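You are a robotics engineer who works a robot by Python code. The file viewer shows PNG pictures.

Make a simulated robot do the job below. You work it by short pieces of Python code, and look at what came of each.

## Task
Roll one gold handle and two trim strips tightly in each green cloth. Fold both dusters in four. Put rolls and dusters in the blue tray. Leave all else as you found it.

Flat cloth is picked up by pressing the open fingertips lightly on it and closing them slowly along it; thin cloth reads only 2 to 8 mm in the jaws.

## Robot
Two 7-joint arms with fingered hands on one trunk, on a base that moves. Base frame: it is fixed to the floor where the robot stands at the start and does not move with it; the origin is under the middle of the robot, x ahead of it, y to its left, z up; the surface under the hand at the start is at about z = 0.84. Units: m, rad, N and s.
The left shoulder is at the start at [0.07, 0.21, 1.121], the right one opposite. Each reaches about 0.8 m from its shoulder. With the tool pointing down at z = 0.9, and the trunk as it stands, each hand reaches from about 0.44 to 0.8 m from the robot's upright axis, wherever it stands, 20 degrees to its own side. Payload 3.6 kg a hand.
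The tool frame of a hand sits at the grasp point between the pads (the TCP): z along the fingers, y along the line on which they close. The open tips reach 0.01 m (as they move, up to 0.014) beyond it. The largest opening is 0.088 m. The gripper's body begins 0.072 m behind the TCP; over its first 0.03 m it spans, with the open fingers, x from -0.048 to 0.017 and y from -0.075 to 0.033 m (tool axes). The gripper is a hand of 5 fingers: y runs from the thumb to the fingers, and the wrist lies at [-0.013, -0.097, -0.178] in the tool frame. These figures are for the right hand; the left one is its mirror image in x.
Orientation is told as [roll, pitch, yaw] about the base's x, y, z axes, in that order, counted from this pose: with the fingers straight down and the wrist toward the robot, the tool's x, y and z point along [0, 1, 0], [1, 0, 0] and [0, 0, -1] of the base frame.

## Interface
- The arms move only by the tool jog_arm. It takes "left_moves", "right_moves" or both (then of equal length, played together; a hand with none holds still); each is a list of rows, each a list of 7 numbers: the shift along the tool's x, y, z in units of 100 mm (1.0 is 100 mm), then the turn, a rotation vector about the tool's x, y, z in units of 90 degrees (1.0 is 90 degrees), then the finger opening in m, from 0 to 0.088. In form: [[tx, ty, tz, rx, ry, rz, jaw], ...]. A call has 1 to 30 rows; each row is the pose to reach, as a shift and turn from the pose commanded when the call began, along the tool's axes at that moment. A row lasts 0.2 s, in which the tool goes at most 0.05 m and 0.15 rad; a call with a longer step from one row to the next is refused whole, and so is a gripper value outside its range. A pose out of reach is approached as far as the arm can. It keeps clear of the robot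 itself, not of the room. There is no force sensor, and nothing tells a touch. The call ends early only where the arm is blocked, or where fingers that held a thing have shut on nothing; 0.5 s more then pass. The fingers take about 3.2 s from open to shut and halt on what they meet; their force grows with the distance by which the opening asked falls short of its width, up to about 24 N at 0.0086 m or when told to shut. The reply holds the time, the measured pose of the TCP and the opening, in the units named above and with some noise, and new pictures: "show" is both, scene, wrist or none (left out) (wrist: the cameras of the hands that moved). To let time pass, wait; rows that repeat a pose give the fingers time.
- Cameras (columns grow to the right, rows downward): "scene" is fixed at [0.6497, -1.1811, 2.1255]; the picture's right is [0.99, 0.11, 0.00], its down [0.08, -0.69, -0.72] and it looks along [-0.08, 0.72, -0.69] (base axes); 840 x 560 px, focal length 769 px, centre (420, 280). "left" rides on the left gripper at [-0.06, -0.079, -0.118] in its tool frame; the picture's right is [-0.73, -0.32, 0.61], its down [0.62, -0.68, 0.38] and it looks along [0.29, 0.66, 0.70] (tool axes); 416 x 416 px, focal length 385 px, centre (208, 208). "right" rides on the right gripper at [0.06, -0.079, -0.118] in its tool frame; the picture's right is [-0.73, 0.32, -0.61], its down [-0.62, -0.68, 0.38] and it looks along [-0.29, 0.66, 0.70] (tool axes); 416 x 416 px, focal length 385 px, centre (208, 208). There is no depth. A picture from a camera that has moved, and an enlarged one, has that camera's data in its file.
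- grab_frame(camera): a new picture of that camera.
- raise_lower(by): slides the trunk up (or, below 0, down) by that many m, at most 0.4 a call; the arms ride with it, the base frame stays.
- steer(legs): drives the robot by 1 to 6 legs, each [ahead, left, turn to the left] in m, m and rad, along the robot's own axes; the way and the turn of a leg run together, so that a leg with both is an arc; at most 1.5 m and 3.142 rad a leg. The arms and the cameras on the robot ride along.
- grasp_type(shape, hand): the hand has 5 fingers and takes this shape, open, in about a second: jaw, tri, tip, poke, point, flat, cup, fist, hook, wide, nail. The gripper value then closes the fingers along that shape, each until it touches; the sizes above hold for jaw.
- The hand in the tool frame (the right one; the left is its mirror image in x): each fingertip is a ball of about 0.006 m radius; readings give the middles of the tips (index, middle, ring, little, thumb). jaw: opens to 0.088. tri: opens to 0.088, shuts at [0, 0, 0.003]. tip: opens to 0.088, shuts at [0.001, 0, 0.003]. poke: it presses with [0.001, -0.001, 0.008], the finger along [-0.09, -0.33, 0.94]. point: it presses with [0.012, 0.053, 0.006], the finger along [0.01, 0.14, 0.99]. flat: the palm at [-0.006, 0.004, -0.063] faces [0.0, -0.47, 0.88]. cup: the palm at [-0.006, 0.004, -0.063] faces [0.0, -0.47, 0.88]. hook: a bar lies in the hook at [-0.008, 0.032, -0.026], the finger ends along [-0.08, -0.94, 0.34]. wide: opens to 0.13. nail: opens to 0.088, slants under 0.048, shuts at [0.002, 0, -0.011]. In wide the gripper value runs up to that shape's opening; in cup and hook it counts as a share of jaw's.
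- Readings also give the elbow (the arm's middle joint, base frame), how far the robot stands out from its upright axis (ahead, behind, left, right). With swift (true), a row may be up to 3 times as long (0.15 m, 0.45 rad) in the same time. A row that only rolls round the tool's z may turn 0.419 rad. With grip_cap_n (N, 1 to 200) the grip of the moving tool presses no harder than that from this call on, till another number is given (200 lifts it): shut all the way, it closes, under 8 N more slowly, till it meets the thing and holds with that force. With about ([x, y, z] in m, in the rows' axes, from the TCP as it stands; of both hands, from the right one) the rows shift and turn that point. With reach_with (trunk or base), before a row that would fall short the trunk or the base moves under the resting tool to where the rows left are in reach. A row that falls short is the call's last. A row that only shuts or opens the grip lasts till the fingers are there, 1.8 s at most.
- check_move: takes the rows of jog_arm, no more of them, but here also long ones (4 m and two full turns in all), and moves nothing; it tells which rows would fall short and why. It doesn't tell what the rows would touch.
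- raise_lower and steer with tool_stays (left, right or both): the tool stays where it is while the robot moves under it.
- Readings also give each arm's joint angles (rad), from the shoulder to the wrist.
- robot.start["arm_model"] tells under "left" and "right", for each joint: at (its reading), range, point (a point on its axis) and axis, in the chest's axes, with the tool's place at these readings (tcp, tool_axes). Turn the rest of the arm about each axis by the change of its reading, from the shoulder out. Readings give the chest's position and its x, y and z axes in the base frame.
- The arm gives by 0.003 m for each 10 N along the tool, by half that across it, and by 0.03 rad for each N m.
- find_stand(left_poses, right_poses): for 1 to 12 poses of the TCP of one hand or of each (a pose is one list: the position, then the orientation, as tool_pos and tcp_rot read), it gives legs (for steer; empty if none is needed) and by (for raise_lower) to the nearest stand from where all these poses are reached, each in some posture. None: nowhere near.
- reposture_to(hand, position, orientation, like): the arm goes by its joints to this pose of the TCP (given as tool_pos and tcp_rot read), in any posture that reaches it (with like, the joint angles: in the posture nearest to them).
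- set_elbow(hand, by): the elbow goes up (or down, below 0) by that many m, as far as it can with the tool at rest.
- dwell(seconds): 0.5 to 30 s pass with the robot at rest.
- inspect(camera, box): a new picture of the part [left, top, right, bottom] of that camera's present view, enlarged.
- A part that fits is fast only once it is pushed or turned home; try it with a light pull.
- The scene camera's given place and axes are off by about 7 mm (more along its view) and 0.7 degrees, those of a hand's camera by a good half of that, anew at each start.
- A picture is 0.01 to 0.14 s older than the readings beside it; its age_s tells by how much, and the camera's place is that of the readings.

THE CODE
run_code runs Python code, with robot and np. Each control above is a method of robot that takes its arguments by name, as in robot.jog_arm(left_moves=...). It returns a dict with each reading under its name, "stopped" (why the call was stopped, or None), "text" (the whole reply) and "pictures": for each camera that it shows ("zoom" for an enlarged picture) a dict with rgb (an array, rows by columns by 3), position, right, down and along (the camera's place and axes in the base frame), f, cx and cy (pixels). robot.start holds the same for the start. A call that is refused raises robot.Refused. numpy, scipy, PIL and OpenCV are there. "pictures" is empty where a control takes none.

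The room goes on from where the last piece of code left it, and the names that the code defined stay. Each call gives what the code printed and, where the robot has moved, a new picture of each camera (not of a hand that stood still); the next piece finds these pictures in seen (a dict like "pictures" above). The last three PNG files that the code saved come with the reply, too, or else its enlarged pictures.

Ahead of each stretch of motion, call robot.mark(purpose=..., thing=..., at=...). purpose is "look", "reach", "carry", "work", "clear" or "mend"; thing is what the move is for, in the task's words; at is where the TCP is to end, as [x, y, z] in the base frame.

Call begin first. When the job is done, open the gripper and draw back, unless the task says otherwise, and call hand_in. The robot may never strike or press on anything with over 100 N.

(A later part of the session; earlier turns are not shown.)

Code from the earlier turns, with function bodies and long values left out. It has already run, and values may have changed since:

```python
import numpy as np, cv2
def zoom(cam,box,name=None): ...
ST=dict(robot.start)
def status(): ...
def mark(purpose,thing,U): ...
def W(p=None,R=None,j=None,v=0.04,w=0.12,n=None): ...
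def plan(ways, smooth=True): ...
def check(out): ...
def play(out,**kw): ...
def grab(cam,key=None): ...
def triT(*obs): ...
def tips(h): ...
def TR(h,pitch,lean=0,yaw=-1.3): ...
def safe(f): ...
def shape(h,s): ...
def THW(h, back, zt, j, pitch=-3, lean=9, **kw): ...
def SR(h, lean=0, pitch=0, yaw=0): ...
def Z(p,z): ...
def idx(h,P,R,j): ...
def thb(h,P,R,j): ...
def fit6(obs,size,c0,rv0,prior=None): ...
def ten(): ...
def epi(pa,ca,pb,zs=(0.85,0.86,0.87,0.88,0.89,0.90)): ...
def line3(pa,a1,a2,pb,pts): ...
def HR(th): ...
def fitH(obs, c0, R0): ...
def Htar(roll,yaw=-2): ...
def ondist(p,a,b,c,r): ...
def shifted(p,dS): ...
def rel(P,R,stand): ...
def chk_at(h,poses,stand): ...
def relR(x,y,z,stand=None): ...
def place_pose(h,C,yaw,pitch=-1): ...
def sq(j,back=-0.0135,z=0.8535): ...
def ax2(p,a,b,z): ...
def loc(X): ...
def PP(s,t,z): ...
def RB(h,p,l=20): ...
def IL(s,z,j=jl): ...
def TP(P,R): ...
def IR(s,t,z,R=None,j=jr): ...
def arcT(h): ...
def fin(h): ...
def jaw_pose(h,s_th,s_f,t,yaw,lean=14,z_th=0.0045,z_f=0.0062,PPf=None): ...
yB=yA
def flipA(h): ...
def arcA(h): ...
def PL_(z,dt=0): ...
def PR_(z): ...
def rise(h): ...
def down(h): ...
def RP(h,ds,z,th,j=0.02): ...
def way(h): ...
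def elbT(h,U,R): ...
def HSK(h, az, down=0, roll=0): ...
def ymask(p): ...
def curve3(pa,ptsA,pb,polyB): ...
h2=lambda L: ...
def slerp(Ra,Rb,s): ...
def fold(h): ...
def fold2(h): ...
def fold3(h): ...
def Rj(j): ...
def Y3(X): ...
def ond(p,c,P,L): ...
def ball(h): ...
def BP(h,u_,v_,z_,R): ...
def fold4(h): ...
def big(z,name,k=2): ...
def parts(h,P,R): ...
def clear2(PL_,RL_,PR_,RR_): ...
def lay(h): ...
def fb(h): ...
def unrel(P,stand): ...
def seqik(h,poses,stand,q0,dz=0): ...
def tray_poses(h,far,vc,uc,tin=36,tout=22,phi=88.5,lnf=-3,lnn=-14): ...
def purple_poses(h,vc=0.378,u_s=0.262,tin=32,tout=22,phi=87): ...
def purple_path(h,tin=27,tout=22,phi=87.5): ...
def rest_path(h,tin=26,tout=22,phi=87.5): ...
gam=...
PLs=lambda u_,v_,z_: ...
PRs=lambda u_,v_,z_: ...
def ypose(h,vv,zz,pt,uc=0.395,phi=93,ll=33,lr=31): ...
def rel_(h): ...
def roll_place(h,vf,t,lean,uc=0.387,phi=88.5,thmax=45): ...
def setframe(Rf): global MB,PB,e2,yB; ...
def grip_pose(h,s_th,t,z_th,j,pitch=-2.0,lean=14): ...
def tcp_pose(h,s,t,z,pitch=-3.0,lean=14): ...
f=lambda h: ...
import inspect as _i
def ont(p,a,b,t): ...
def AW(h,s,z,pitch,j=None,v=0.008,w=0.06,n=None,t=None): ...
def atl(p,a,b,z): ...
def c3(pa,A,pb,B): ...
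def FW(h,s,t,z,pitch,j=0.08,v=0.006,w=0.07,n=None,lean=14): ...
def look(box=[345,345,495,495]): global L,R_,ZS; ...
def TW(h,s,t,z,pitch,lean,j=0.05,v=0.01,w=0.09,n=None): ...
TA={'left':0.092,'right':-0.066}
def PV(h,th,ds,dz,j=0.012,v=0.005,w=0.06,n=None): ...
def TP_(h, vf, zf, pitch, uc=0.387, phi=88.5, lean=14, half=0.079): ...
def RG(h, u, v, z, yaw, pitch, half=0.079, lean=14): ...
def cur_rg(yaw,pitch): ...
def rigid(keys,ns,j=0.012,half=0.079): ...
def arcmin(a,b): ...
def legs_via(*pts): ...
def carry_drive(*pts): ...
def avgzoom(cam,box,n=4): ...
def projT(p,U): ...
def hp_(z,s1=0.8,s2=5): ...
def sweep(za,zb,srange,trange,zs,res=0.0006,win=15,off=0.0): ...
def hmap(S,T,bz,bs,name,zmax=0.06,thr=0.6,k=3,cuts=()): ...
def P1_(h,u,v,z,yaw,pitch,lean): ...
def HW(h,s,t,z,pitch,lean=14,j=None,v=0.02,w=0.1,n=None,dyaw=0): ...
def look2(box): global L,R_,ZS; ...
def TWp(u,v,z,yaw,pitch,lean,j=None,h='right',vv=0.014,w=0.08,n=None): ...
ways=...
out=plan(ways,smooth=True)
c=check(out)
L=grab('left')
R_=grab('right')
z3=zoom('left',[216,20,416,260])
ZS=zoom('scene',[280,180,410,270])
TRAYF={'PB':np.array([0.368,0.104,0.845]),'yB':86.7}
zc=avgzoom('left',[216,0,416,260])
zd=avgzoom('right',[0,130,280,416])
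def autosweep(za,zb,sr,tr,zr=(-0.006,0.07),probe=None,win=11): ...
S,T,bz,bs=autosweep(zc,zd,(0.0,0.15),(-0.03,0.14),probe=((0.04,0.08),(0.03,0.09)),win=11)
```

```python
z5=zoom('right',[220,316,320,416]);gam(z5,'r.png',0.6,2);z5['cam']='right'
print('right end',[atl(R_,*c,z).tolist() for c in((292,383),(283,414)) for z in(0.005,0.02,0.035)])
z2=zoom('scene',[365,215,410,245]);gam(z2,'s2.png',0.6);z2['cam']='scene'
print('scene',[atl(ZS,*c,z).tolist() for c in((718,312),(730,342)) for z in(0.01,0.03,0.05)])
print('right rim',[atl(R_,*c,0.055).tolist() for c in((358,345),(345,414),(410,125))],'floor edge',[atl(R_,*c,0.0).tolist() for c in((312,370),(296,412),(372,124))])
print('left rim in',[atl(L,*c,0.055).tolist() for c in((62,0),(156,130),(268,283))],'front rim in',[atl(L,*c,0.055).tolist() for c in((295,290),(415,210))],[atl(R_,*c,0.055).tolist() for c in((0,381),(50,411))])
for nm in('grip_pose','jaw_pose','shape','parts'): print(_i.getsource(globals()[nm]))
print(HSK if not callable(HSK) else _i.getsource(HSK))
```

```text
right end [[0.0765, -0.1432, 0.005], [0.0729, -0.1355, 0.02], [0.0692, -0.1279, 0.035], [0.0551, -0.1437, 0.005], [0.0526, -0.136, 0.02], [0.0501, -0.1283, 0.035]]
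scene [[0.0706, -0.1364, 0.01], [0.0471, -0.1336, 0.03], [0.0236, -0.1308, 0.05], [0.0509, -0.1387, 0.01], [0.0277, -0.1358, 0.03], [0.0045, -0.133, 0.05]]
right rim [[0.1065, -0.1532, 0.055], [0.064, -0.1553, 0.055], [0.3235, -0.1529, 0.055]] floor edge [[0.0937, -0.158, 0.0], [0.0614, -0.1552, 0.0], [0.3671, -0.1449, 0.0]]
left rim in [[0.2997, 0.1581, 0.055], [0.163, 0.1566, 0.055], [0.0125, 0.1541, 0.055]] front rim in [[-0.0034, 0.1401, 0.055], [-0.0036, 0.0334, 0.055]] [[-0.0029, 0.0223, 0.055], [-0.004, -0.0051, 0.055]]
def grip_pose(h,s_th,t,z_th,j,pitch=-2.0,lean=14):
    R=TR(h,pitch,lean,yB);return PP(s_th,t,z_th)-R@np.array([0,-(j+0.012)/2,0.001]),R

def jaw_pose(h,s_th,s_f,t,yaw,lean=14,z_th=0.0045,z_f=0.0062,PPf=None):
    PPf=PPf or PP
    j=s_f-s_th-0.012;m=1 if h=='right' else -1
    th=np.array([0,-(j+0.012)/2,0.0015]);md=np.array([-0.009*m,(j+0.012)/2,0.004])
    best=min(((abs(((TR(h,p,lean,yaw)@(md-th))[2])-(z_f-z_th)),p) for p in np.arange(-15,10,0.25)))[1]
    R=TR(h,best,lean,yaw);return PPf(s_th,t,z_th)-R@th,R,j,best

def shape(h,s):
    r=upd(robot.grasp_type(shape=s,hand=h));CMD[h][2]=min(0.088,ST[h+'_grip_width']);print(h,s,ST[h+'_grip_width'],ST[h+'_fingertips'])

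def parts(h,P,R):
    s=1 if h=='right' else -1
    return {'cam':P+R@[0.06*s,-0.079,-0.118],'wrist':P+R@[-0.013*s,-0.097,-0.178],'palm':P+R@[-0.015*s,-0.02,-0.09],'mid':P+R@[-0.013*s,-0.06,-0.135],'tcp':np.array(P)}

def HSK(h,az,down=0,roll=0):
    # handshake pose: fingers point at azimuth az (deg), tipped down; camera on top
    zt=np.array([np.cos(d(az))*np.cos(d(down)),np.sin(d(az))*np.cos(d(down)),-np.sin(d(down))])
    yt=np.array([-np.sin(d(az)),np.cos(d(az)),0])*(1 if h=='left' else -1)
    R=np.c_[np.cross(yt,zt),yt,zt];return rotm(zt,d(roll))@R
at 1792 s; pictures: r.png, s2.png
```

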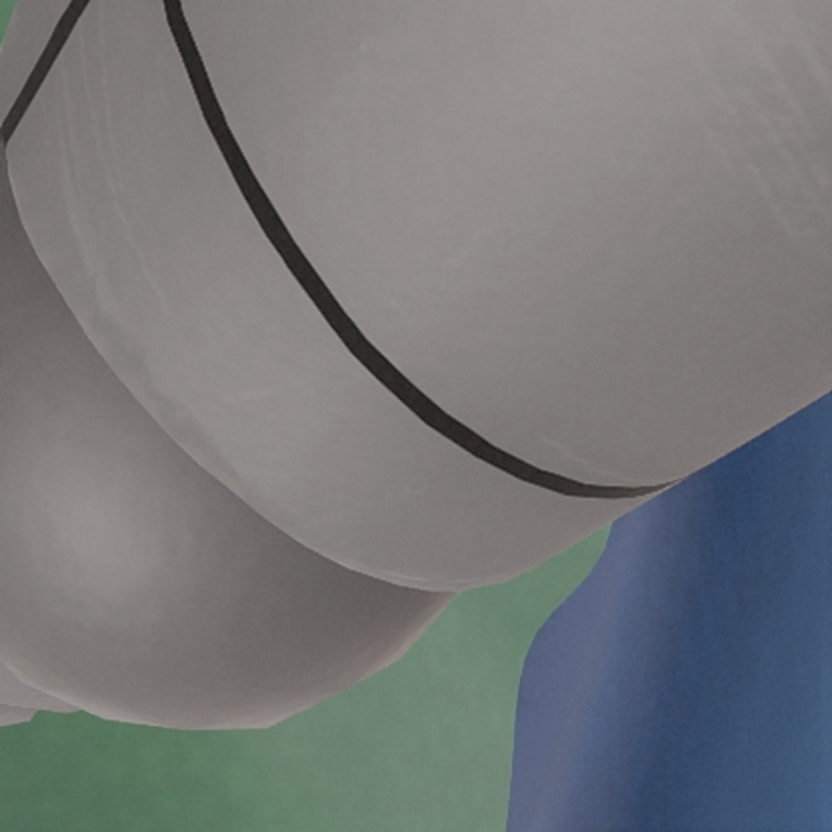

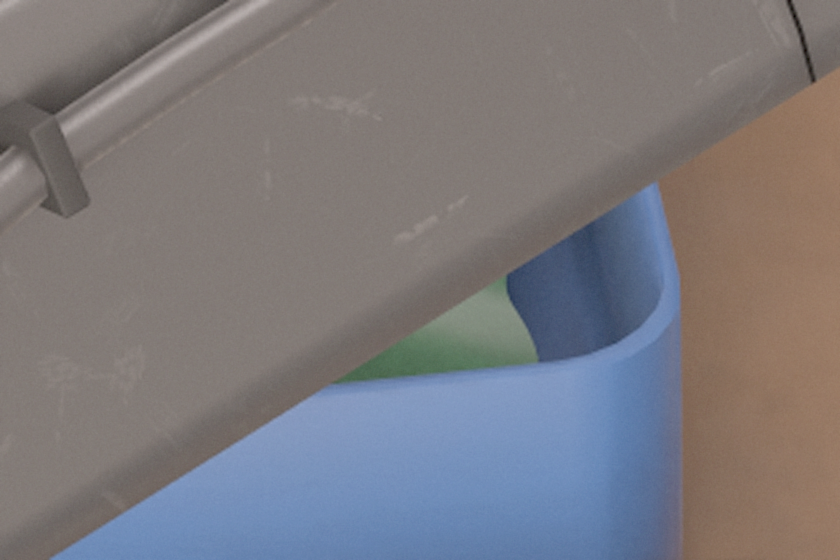

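```python
q0={h:np.array(ST[h+'_joint angles']) for h in TA}
st=(0.029,-0.208,49.4)
seq=[(PP(0.076,0.10,0.10),TR('right',5,6,yB)),(PP(0.076,0.129,0.05),TR('right',3,3,yB)),(PP(0.076,0.129,0.019),TR('right',3,3,yB)),(PP(0.105,0.12,0.03),TR('right',-18,-10,yB)),(PP(0.105,0.095,0.03),TR('right',-18,-28,yB)),(PP(0.105,0.095,0.03),TR('right',-18,-28,yB-25))]
for a in seqik('right',seq,st,q0['right']): print(round(a[0],4),round(a[1],2),a[2].round(2),a[3].round(2))
for P in ([0.15,0.25,1.10],[0.2,0.3,1.08],[0.12,0.22,1.1],[0.24,0.30,1.1]):
    Rl=TR('left',38,14,82);r=seqik('left',[(np.array(P),Rl)],st,q0['left'])[0];print(P,round(r[0],4),round(r[1],2),r[2].round(2),[clear2(np.array(P),Rl,*s_)[0] for s_ in (seq[1],seq[4])])
```

```text
0.0 0.49 [ 0.48 -0.11  1.2 ] [ 1.59  0.32 -1.83  1.84  1.06 -0.93  1.11]
0.0 0.43 [ 0.47 -0.09  1.16] [ 1.46  0.24 -1.86  1.82  0.82 -0.98  1.24]
0.0 0.44 [ 0.46 -0.1   1.13] [ 1.36  0.23 -1.85  1.77  0.74 -0.97  1.21]
0.0 0.24 [ 0.45 -0.11  1.08] [ 1.17  0.23 -1.79  1.84  0.11 -1.17  1.31]
0.0101 0.02 [ 0.41 -0.12  1.02] [ 0.92  0.17 -1.59  1.77 -0.14 -1.39  0.95]
0.0001 0.06 [ 0.19 -0.16  0.93] [ 0.18 -0.35 -0.82  1.53 -1.01 -1.33  0.48]
[0.15, 0.25, 1.1] 0.0 0.06 [-0.19  0.26  1.29] [(0.159, 'tcp', 'cam'), (0.193, 'tcp', 'mid')]
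[0.2, 0.3, 1.08] 0.0 0.12 [-0.14  0.27  1.29] [(0.172, 'tcp', 'palm'), (0.189, 'tcp', 'palm')]
[0.12, 0.22, 1.1] 0.0 0.02 [-0.22  0.25  1.28] [(0.145, 'tcp', 'cam'), (0.188, 'tcp', 'mid')]
[0.24, 0.3, 1.1] 0.0 0.11 [-0.1   0.27  1.31] [(0.174, 'tcp', 'palm'), (0.198, 'tcp', 'palm')]
at 1792 s; pictures: none, as the robot has not moved
```

```python
mark('mend','gold handle in roll A',PP(0.076,0.127,0.065))
shape('right','tip')
ways={'left':[TWp(0.20,0.25,1.085,82,43,14,h='left',vv=0.02,n=5),TWp(0.197,0.282,1.09,82,45,14,h='left',vv=0.02,n=4),W(n=4)],
      'right':[HW('right',0.066,0.02,0.125,10,13,j=0.072,n=5),HW('right',0.074,0.105,0.105,5,6,j=0.055,n=5),HW('right',0.076,0.127,0.066,3,3,j=0.042,n=4)]}
out=plan(ways);c=check(out);print(c[:60],len(out['left']))
print([clear2(*out['left'][k][:2],*out['right'][k][:2])[0] for k in range(0,len(out['left']),2)])
if c.startswith('every'):
    safe(lambda:play(out));status();print([loc(t).tolist() for t in tips('right')])
    L=grab('left');R_=grab('right');gam(R_,'r.png',0.75,2);gam(L,'l.png',0.75,2)
```

```text
right tip 0.0818 [[0.0012, 0.0485, 0.0018], [-0.0065, -0.0026, -0.0378], [-0.0214, -0.0061, -0.0428], [-0.0318, -0.008, -0.048], [0.0005, -0.0504, 0.0009]]
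every row is in reach
left fingertips at the last pose, as n 14
[(0.173, 'cam', 'cam'), (0.172, 'tcp', 'cam'), (0.176, 'tcp', 'cam'), (0.165, 'tcp', 'cam'), (0.162, 'tcp', 'cam'), (0.154, 'tcp', 'palm'), (0.155, 'tcp', 'palm')]
t 1796.6 stopped None stand [ 0.029 -0.208] 49.4 chest z 1.2035
  left [0.196  0.2821 1.0899] [ 81.7  44.8 -14.1] w 0.0121 err mm [-1.   0.1 -0.1] 0.3 q [ 2.15  0.9  -2.11  1.74  2.08 -1.3   1.41] elb [-0.14  0.27  1.3 ]
  right [0.2444 0.1866 0.912 ] [86.6  3.   3.1] w 0.0418 err mm [-1.2 -0.6  1. ] 0.2 q [ 1.7   0.17 -2.06  1.86  0.9  -0.83  1.43] elb [ 0.45 -0.08  1.23]
[[0.102, 0.1283, 0.0623], [0.0736, 0.119, 0.1056], [0.0711, 0.1051, 0.1124], [0.0714, 0.0938, 0.117], [0.0484, 0.1287, 0.0649]]
at 1797 s; pictures: scene, right, left, r.png, l.png
```

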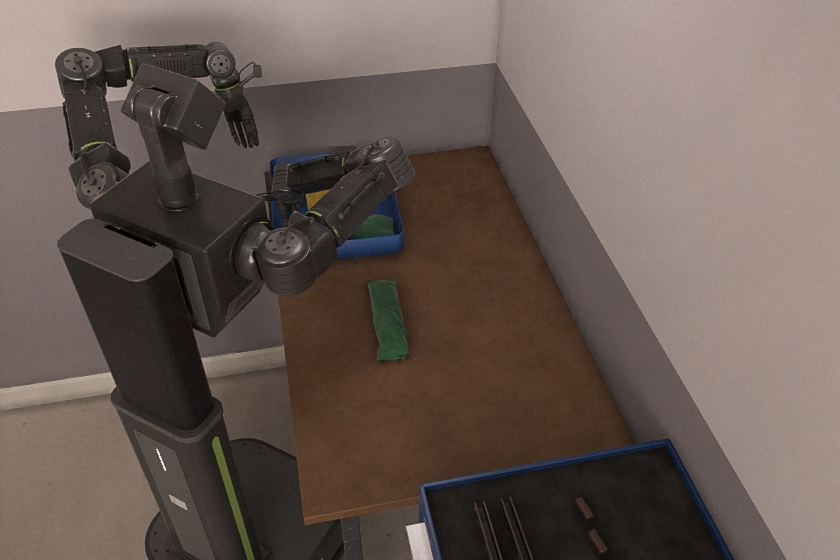

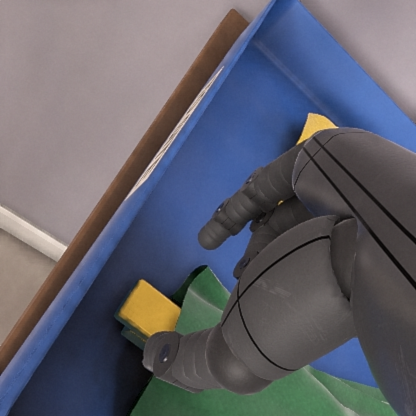

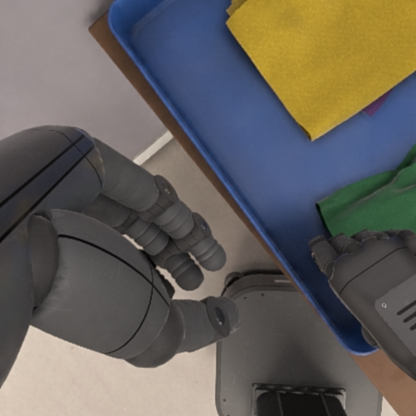

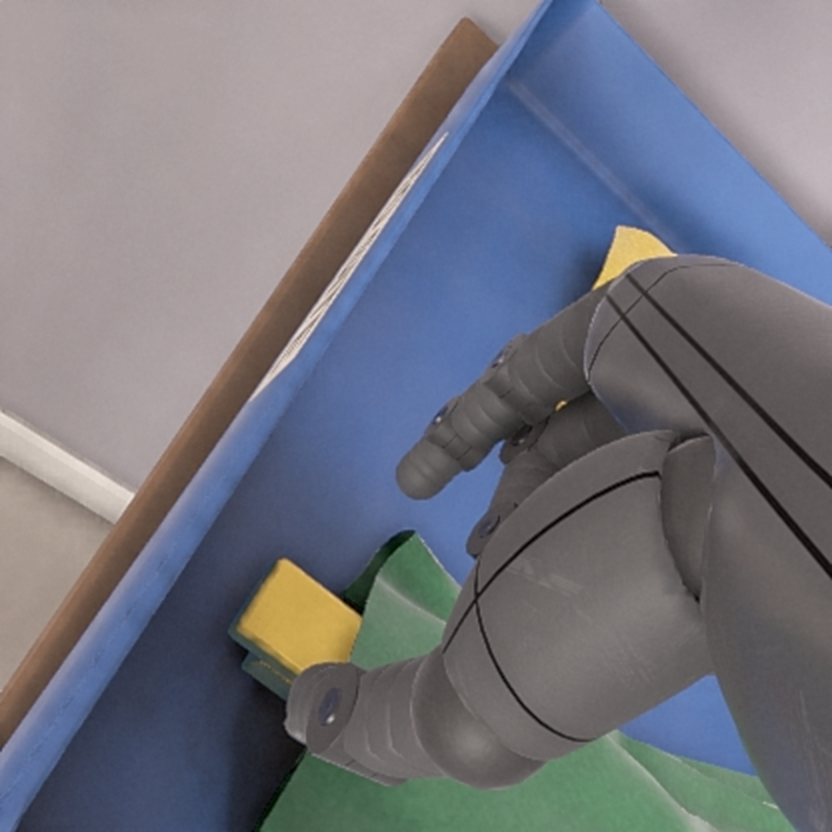

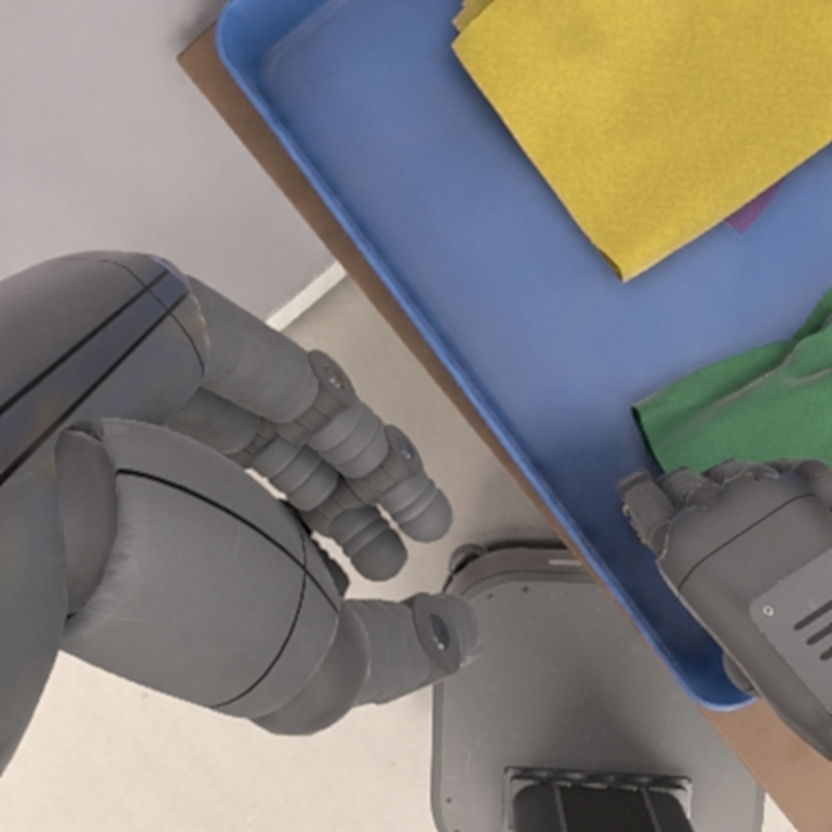

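```python
z5=zoom('right',[105,255,225,375]);gam(z5,'r.png',0.55,2);z5['cam']='right'
for a,b in (((207/2,603/2),(141,279)),((252/2,669/2),(118,314))):
    X,e=triT((z3,*a),(R_,*b));print(loc(X),e)
ZS=zoom('scene',[335,205,410,255]);gam(ZS,'s.png',0.65);ZS['cam']='scene'
```

```text
[0.086  0.1353 0.017 ] [0.0001, 0.0001]
[0.0658 0.1359 0.0145] [0.0002, 0.0002]
at 1797 s; pictures: r.png, s.png
```

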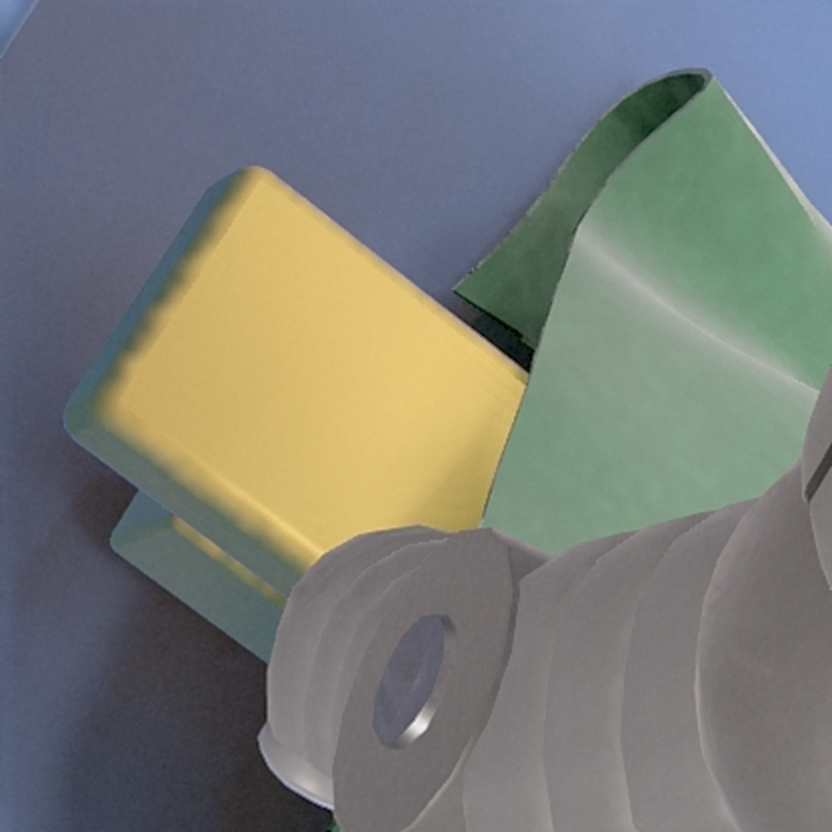

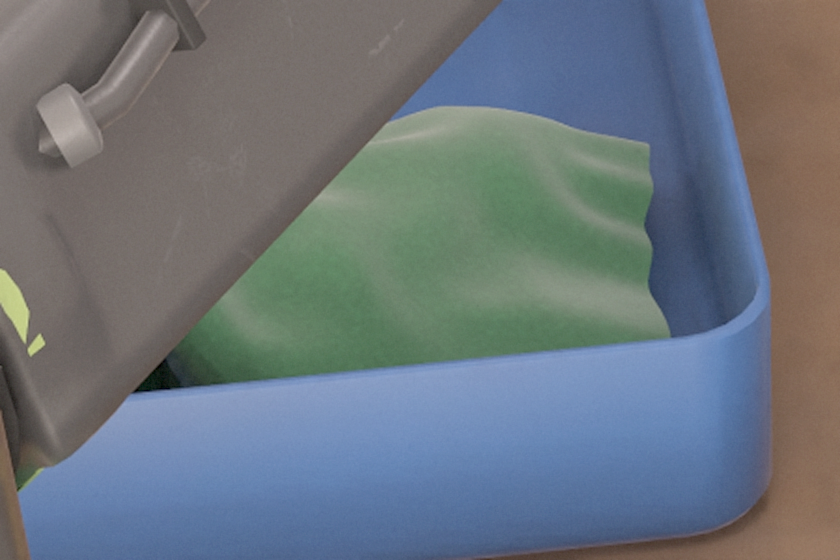

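```python
mark('mend','gold handle in roll A',PP(0.076,0.104,0.018))
ways={'right':[HW('right',0.076,0.127,0.035,0,3,j=0.040,v=0.011),HW('right',0.076,0.127,0.0155,0,3,j=0.038,v=0.006),HW('right',0.076,0.127,0.0155,0,3,j=0.012,n=6),W(n=2)]}
out=plan(ways,smooth=False);print(check(out)[:40])
safe(lambda:play(out,grip_cap_n=8));status();print([loc(t).tolist() for t in tips('right')])
R_=grab('right');gam(R_,'r.png',0.7,2)
```

```text
every row is in reach
right fingertips a
t 1800.6 stopped None stand [ 0.029 -0.208] 49.4 chest z 1.2044
  left [0.1959 0.2821 1.0898] [ 81.7  44.8 -14.1] w 0.0121 err mm [-1.1  0.1 -0.2] 0.3 q [ 2.16  0.9  -2.13  1.74  2.08 -1.29  1.4 ] elb [-0.14  0.27  1.31]
  right [0.245  0.1868 0.8609] [86.6  0.1  3.1] w 0.0205 err mm [-0.5 -0.4  0.4] 0.2 q [ 1.51  0.19 -2.05  1.81  0.66 -0.85  1.46] elb [ 0.46 -0.08  1.17]
[[0.09, 0.1288, 0.0134], [0.0723, 0.1178, 0.0633], [0.0696, 0.1035, 0.0679], [0.0712, 0.0937, 0.0718], [0.06, 0.1274, 0.0138]]
at 1801 s; pictures: scene, right, r.png
```

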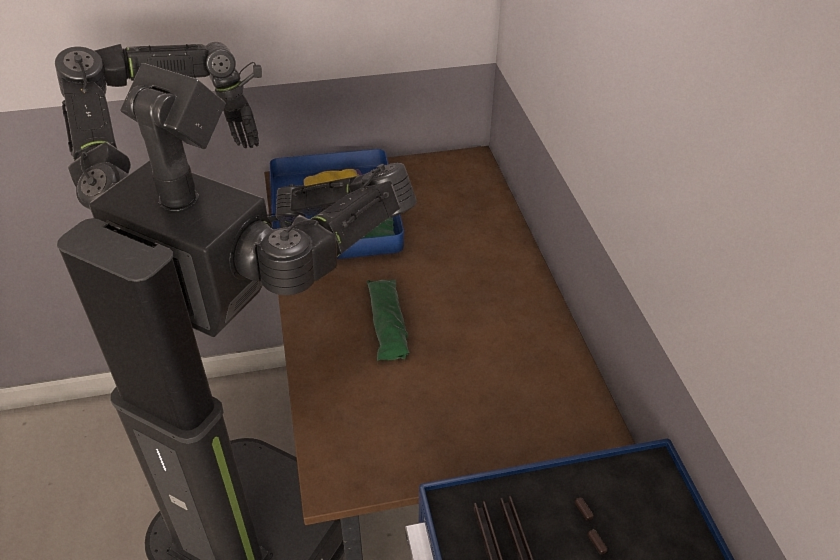

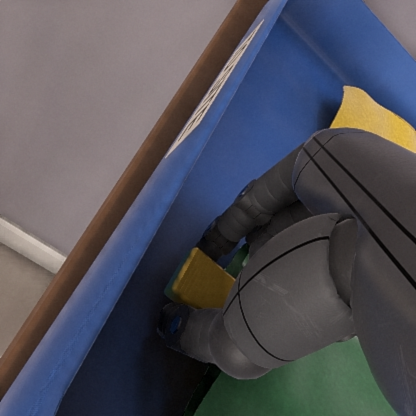

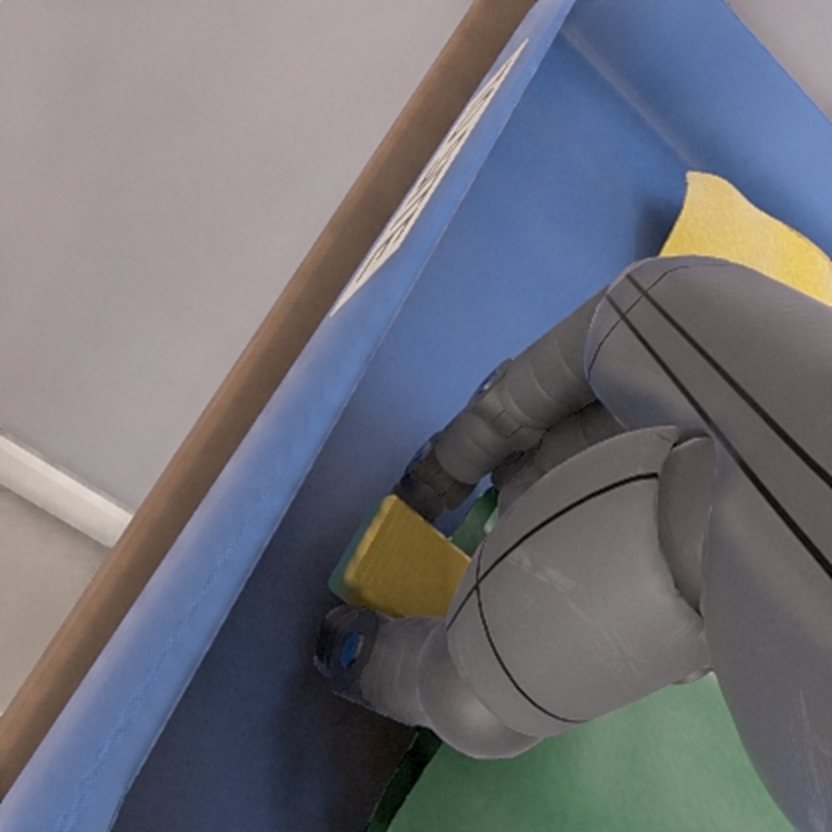

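```python
ways={'right':[HW('right',0.076,0.126,0.0215,0,3,v=0.003),HW('right',0.076,0.103,0.0215,0,0,v=0.003),HW('right',0.076,0.103,0.018,0,0,v=0.003)]}
out=plan(ways,smooth=False);print(check(out)[:40])
safe(lambda:play(out,grip_cap_n=8));status();print([loc(t).tolist() for t in tips('right')])
R_=grab('right');gam(R_,'r.png',0.6,2);L=grab('left');gam(L,'l.png',0.75,2)
```

```text
every row is in reach
right fingertips a
t 1803.7 stopped None stand [ 0.029 -0.208] 49.4 chest z 1.2044
  left [0.196  0.2822 1.0898] [ 81.8  44.8 -14.1] w 0.0121 err mm [-1.   0.2 -0.2] 0.2 q [ 2.16  0.9  -2.13  1.74  2.08 -1.29  1.4 ] elb [-0.14  0.27  1.31]
  right [0.2686 0.1854 0.8634] [86.6  0.1 -0.1] w 0.017 err mm [-0.9 -0.4  0.4] 0.2 q [ 1.53  0.22 -2.06  1.82  0.66 -0.86  1.42] elb [ 0.46 -0.09  1.18]
[[0.0902, 0.1039, 0.0146], [0.0734, 0.0972, 0.0677], [0.0722, 0.0832, 0.0739], [0.0703, 0.0727, 0.0774], [0.0607, 0.1033, 0.0167]]
at 1804 s; pictures: scene, right, r.png, l.png
```

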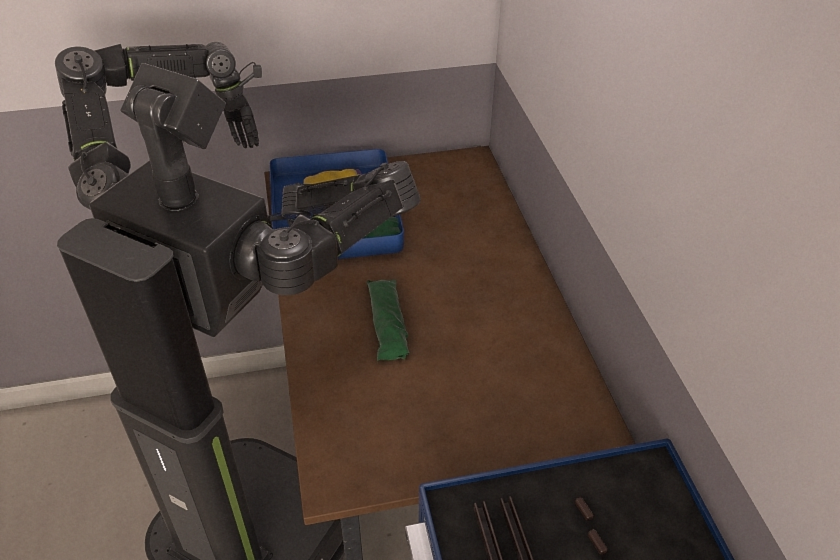

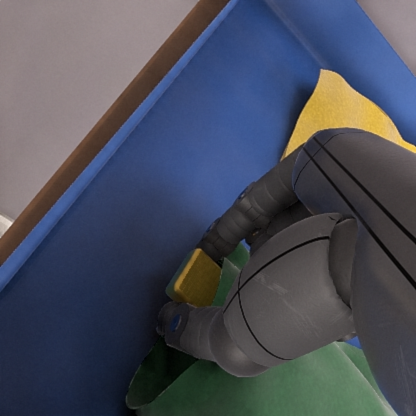

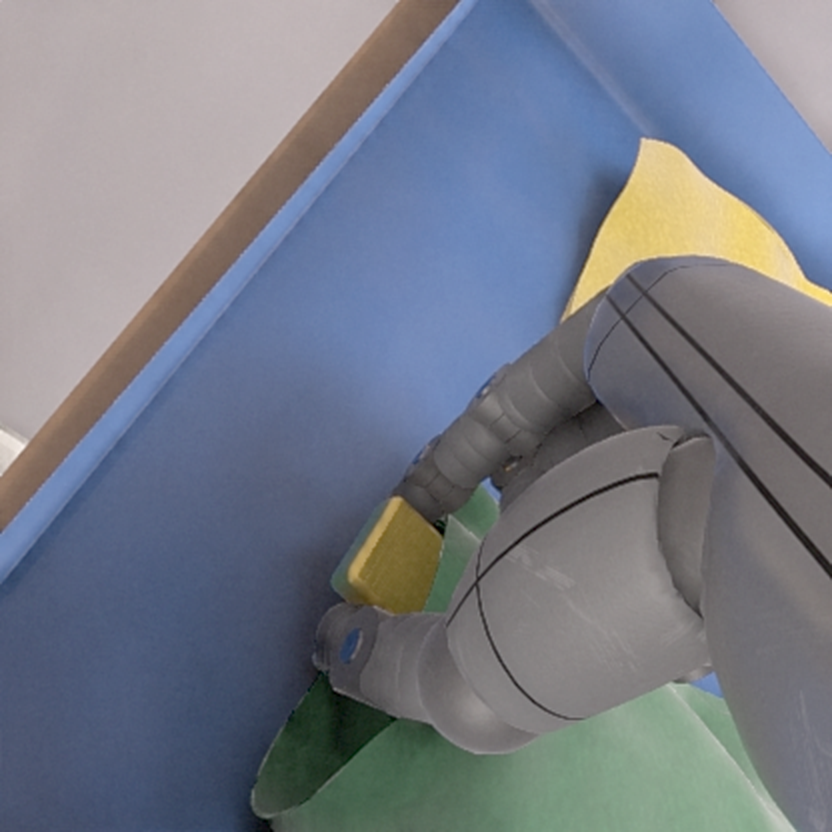

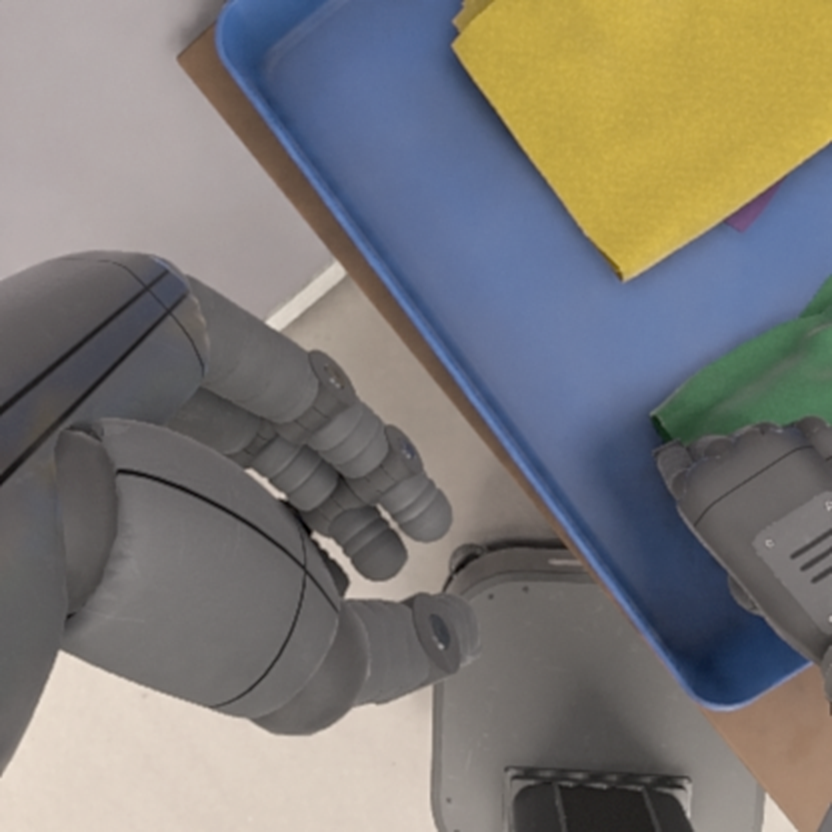

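```python
mark('clear','gold handle in roll A',PP(0.07,0.125,0.065))
ways={'right':[HW('right',0.076,0.103,0.018,0,0,j=0.032,n=3),HW('right',0.076,0.124,0.022,0,0,j=0.034,v=0.008),HW('right',0.068,0.125,0.065,3,0,j=0.04,v=0.012)]}
out=plan(ways,smooth=True);print(check(out)[:40])
safe(lambda:play(out));status()
R_=grab('right');gam(R_,'r.png',0.6,2);L=grab('left');gam(L,'l.png',0.75,2)
ZS=zoom('scene',[335,205,410,255]);gam(ZS,'s.png',0.65);ZS['cam']='scene'
```

```text
every row is in reach
right fingertips a
t 1806.8 stopped None stand [ 0.029 -0.208] 49.4 chest z 1.2044
  left [0.1959 0.282  1.0899] [ 81.7  44.8 -14.1] w 0.0121 err mm [-1.1  0.  -0.1] 0.3 q [ 2.16  0.9  -2.13  1.74  2.08 -1.29  1.4 ] elb [-0.14  0.27  1.31]
  right [0.2464 0.1785 0.9102] [86.6  2.9 -0.3] w 0.0394 err mm [-0.7 -0.5  0.2] 0.3 q [ 1.63  0.2  -1.99  1.89  0.85 -0.96  1.37] elb [ 0.46 -0.08  1.21]
at 1807 s; pictures: scene, right, r.png, l.png, s.png
```

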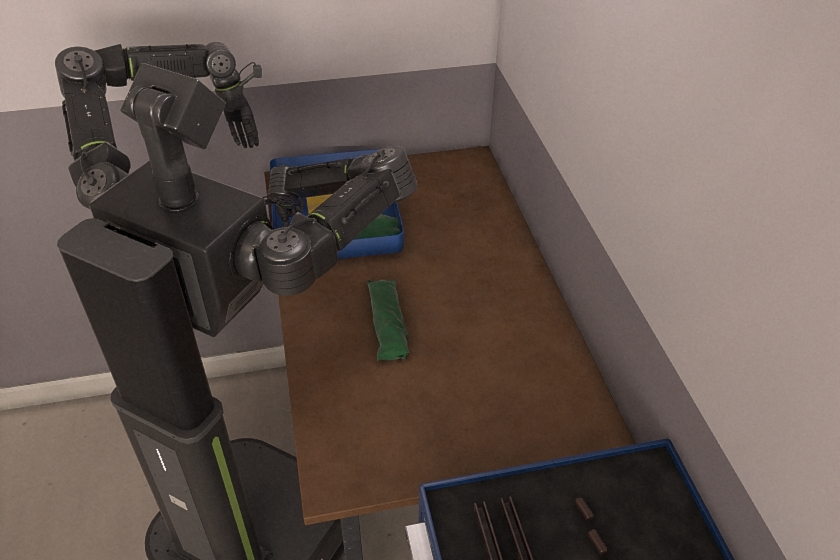

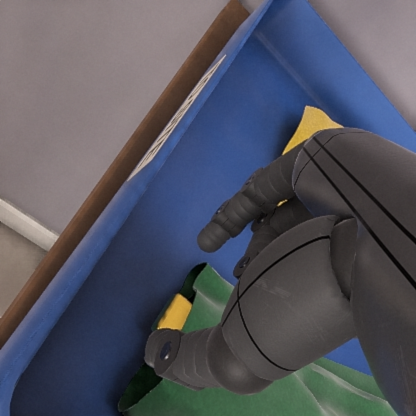

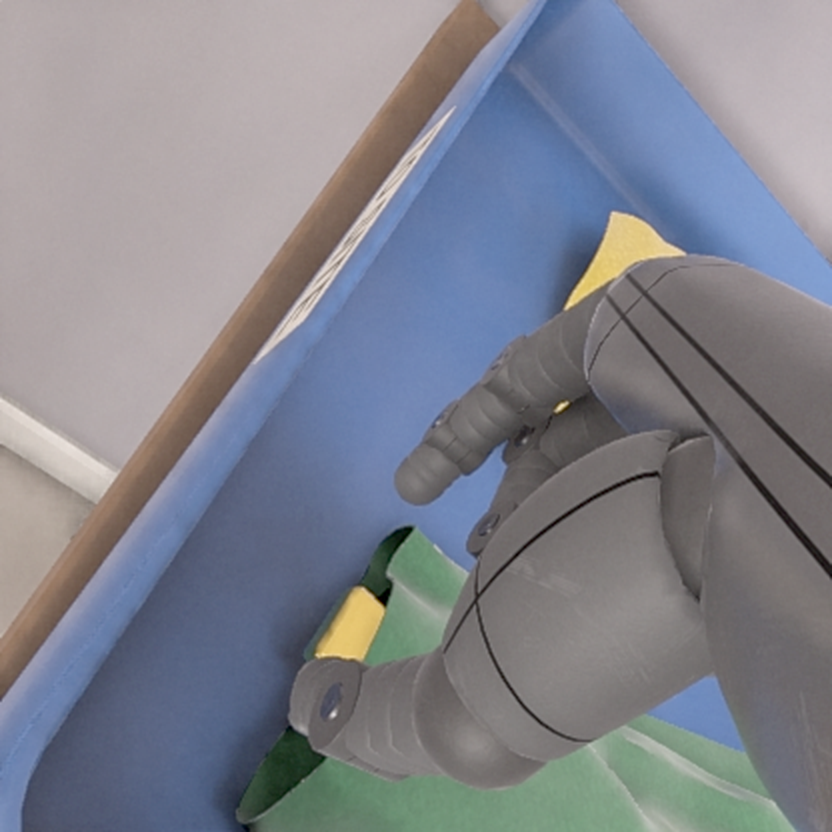

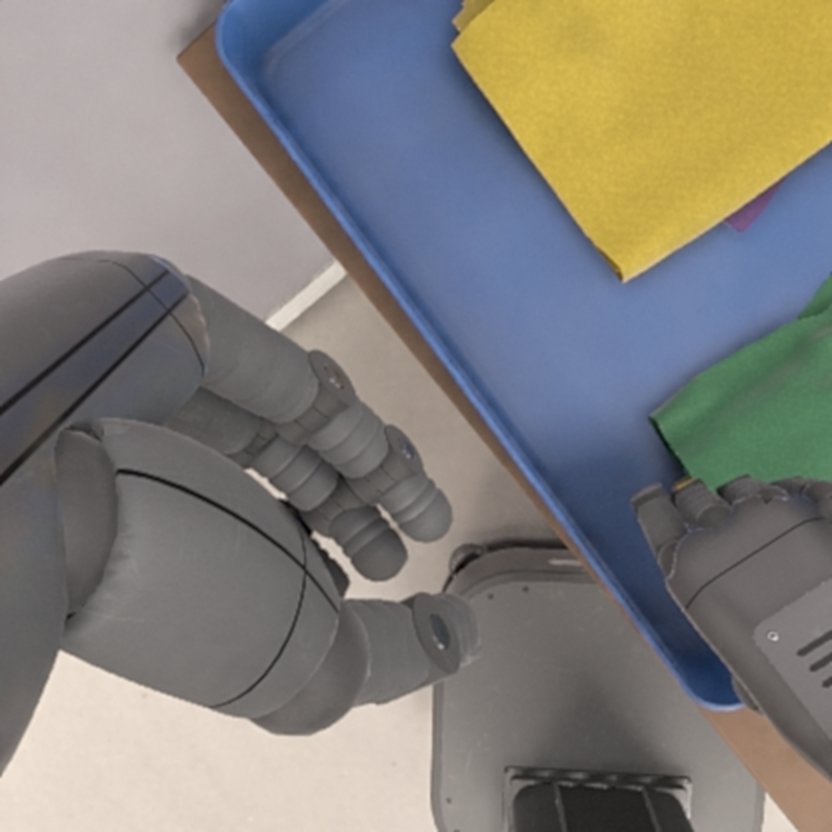

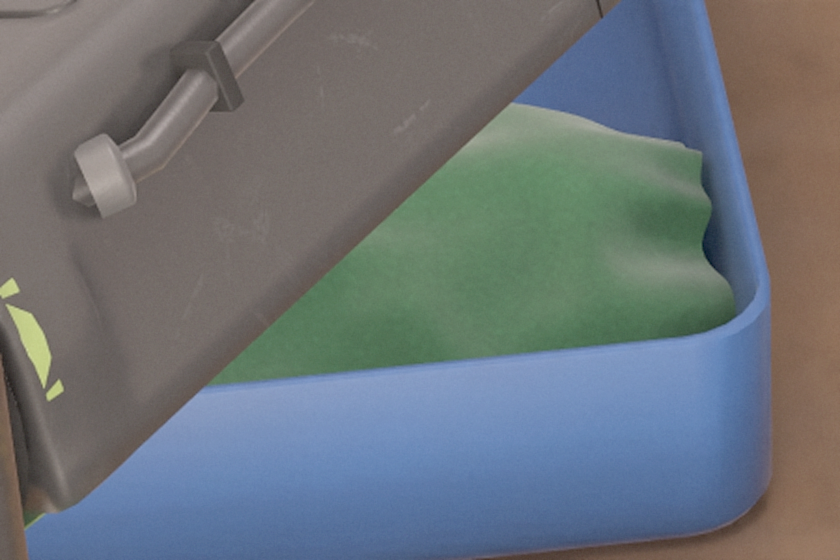

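```python
def TH2(s,t,z,pitch,lean,j=0.05,v=0.01,w=0.09,n=None,h='right'):
    R=TR(h,pitch,lean,yB);return W(PP(s,t,z)-R@np.array([0.0005,-(j+0.012)/2,0.002]),R,j,v=v,w=w,n=n)
mark('mend','gold handle in roll A',PP(0.105,0.088,0.02))
ways={'right':[TH2(0.076,0.124,0.035,-10,-4,v=0.012),TH2(0.076,0.122,0.0125,-12,-6,v=0.007),TH2(0.076,0.108,0.0125,-12,-14,v=0.004),TH2(0.076,0.090,0.0125,-12,-22,v=0.004),TH2(0.076,0.112,0.017,-10,-12,v=0.008),TH2(0.055,0.115,0.065,0,0,v=0.014)]}
out=plan(ways,smooth=False);c=check(out);print(c[:200])
if c.startswith('every'):
    safe(lambda:play(out));status()
    R_=grab('right');gam(R_,'r.png',0.6,2);L=grab('left');gam(L,'l.png',0.75,2)
    ZS=zoom('scene',[335,205,410,255]);gam(ZS,'s.png',0.65);ZS['cam']='scene'
```

```text
every row is in reach
right fingertips at the last pose, as now bent (base frame): [[0.176, 0.293, 0.909], [0.19, 0.267, 0.951], [0.205, 0.267, 0.959], [0.214, 0.269, 0.964], [0.19, 0.243, 0.91]]
t 1812.2 stopped None stand [ 0.029 -0.208] 49.4 chest z 1.2039
  left [0.196  0.282  1.0898] [ 81.8  44.8 -14.1] w 0.0121 err mm [-1.  -0.  -0.2] 0.2 q [ 2.16  0.9  -2.13  1.74  2.08 -1.29  1.4 ] elb [-0.14  0.27  1.31]
  right [0.2581 0.1959 0.9129] [86.8 -0.2 -0.4] w 0.049 err mm [-0.5 -0.5  0.9] 0.5 q [ 1.55  0.24 -1.91  1.86  0.78 -0.98  1.29] elb [ 0.47 -0.09  1.19]
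at 1812 s; pictures: scene, right, r.png, l.png, s.png
```

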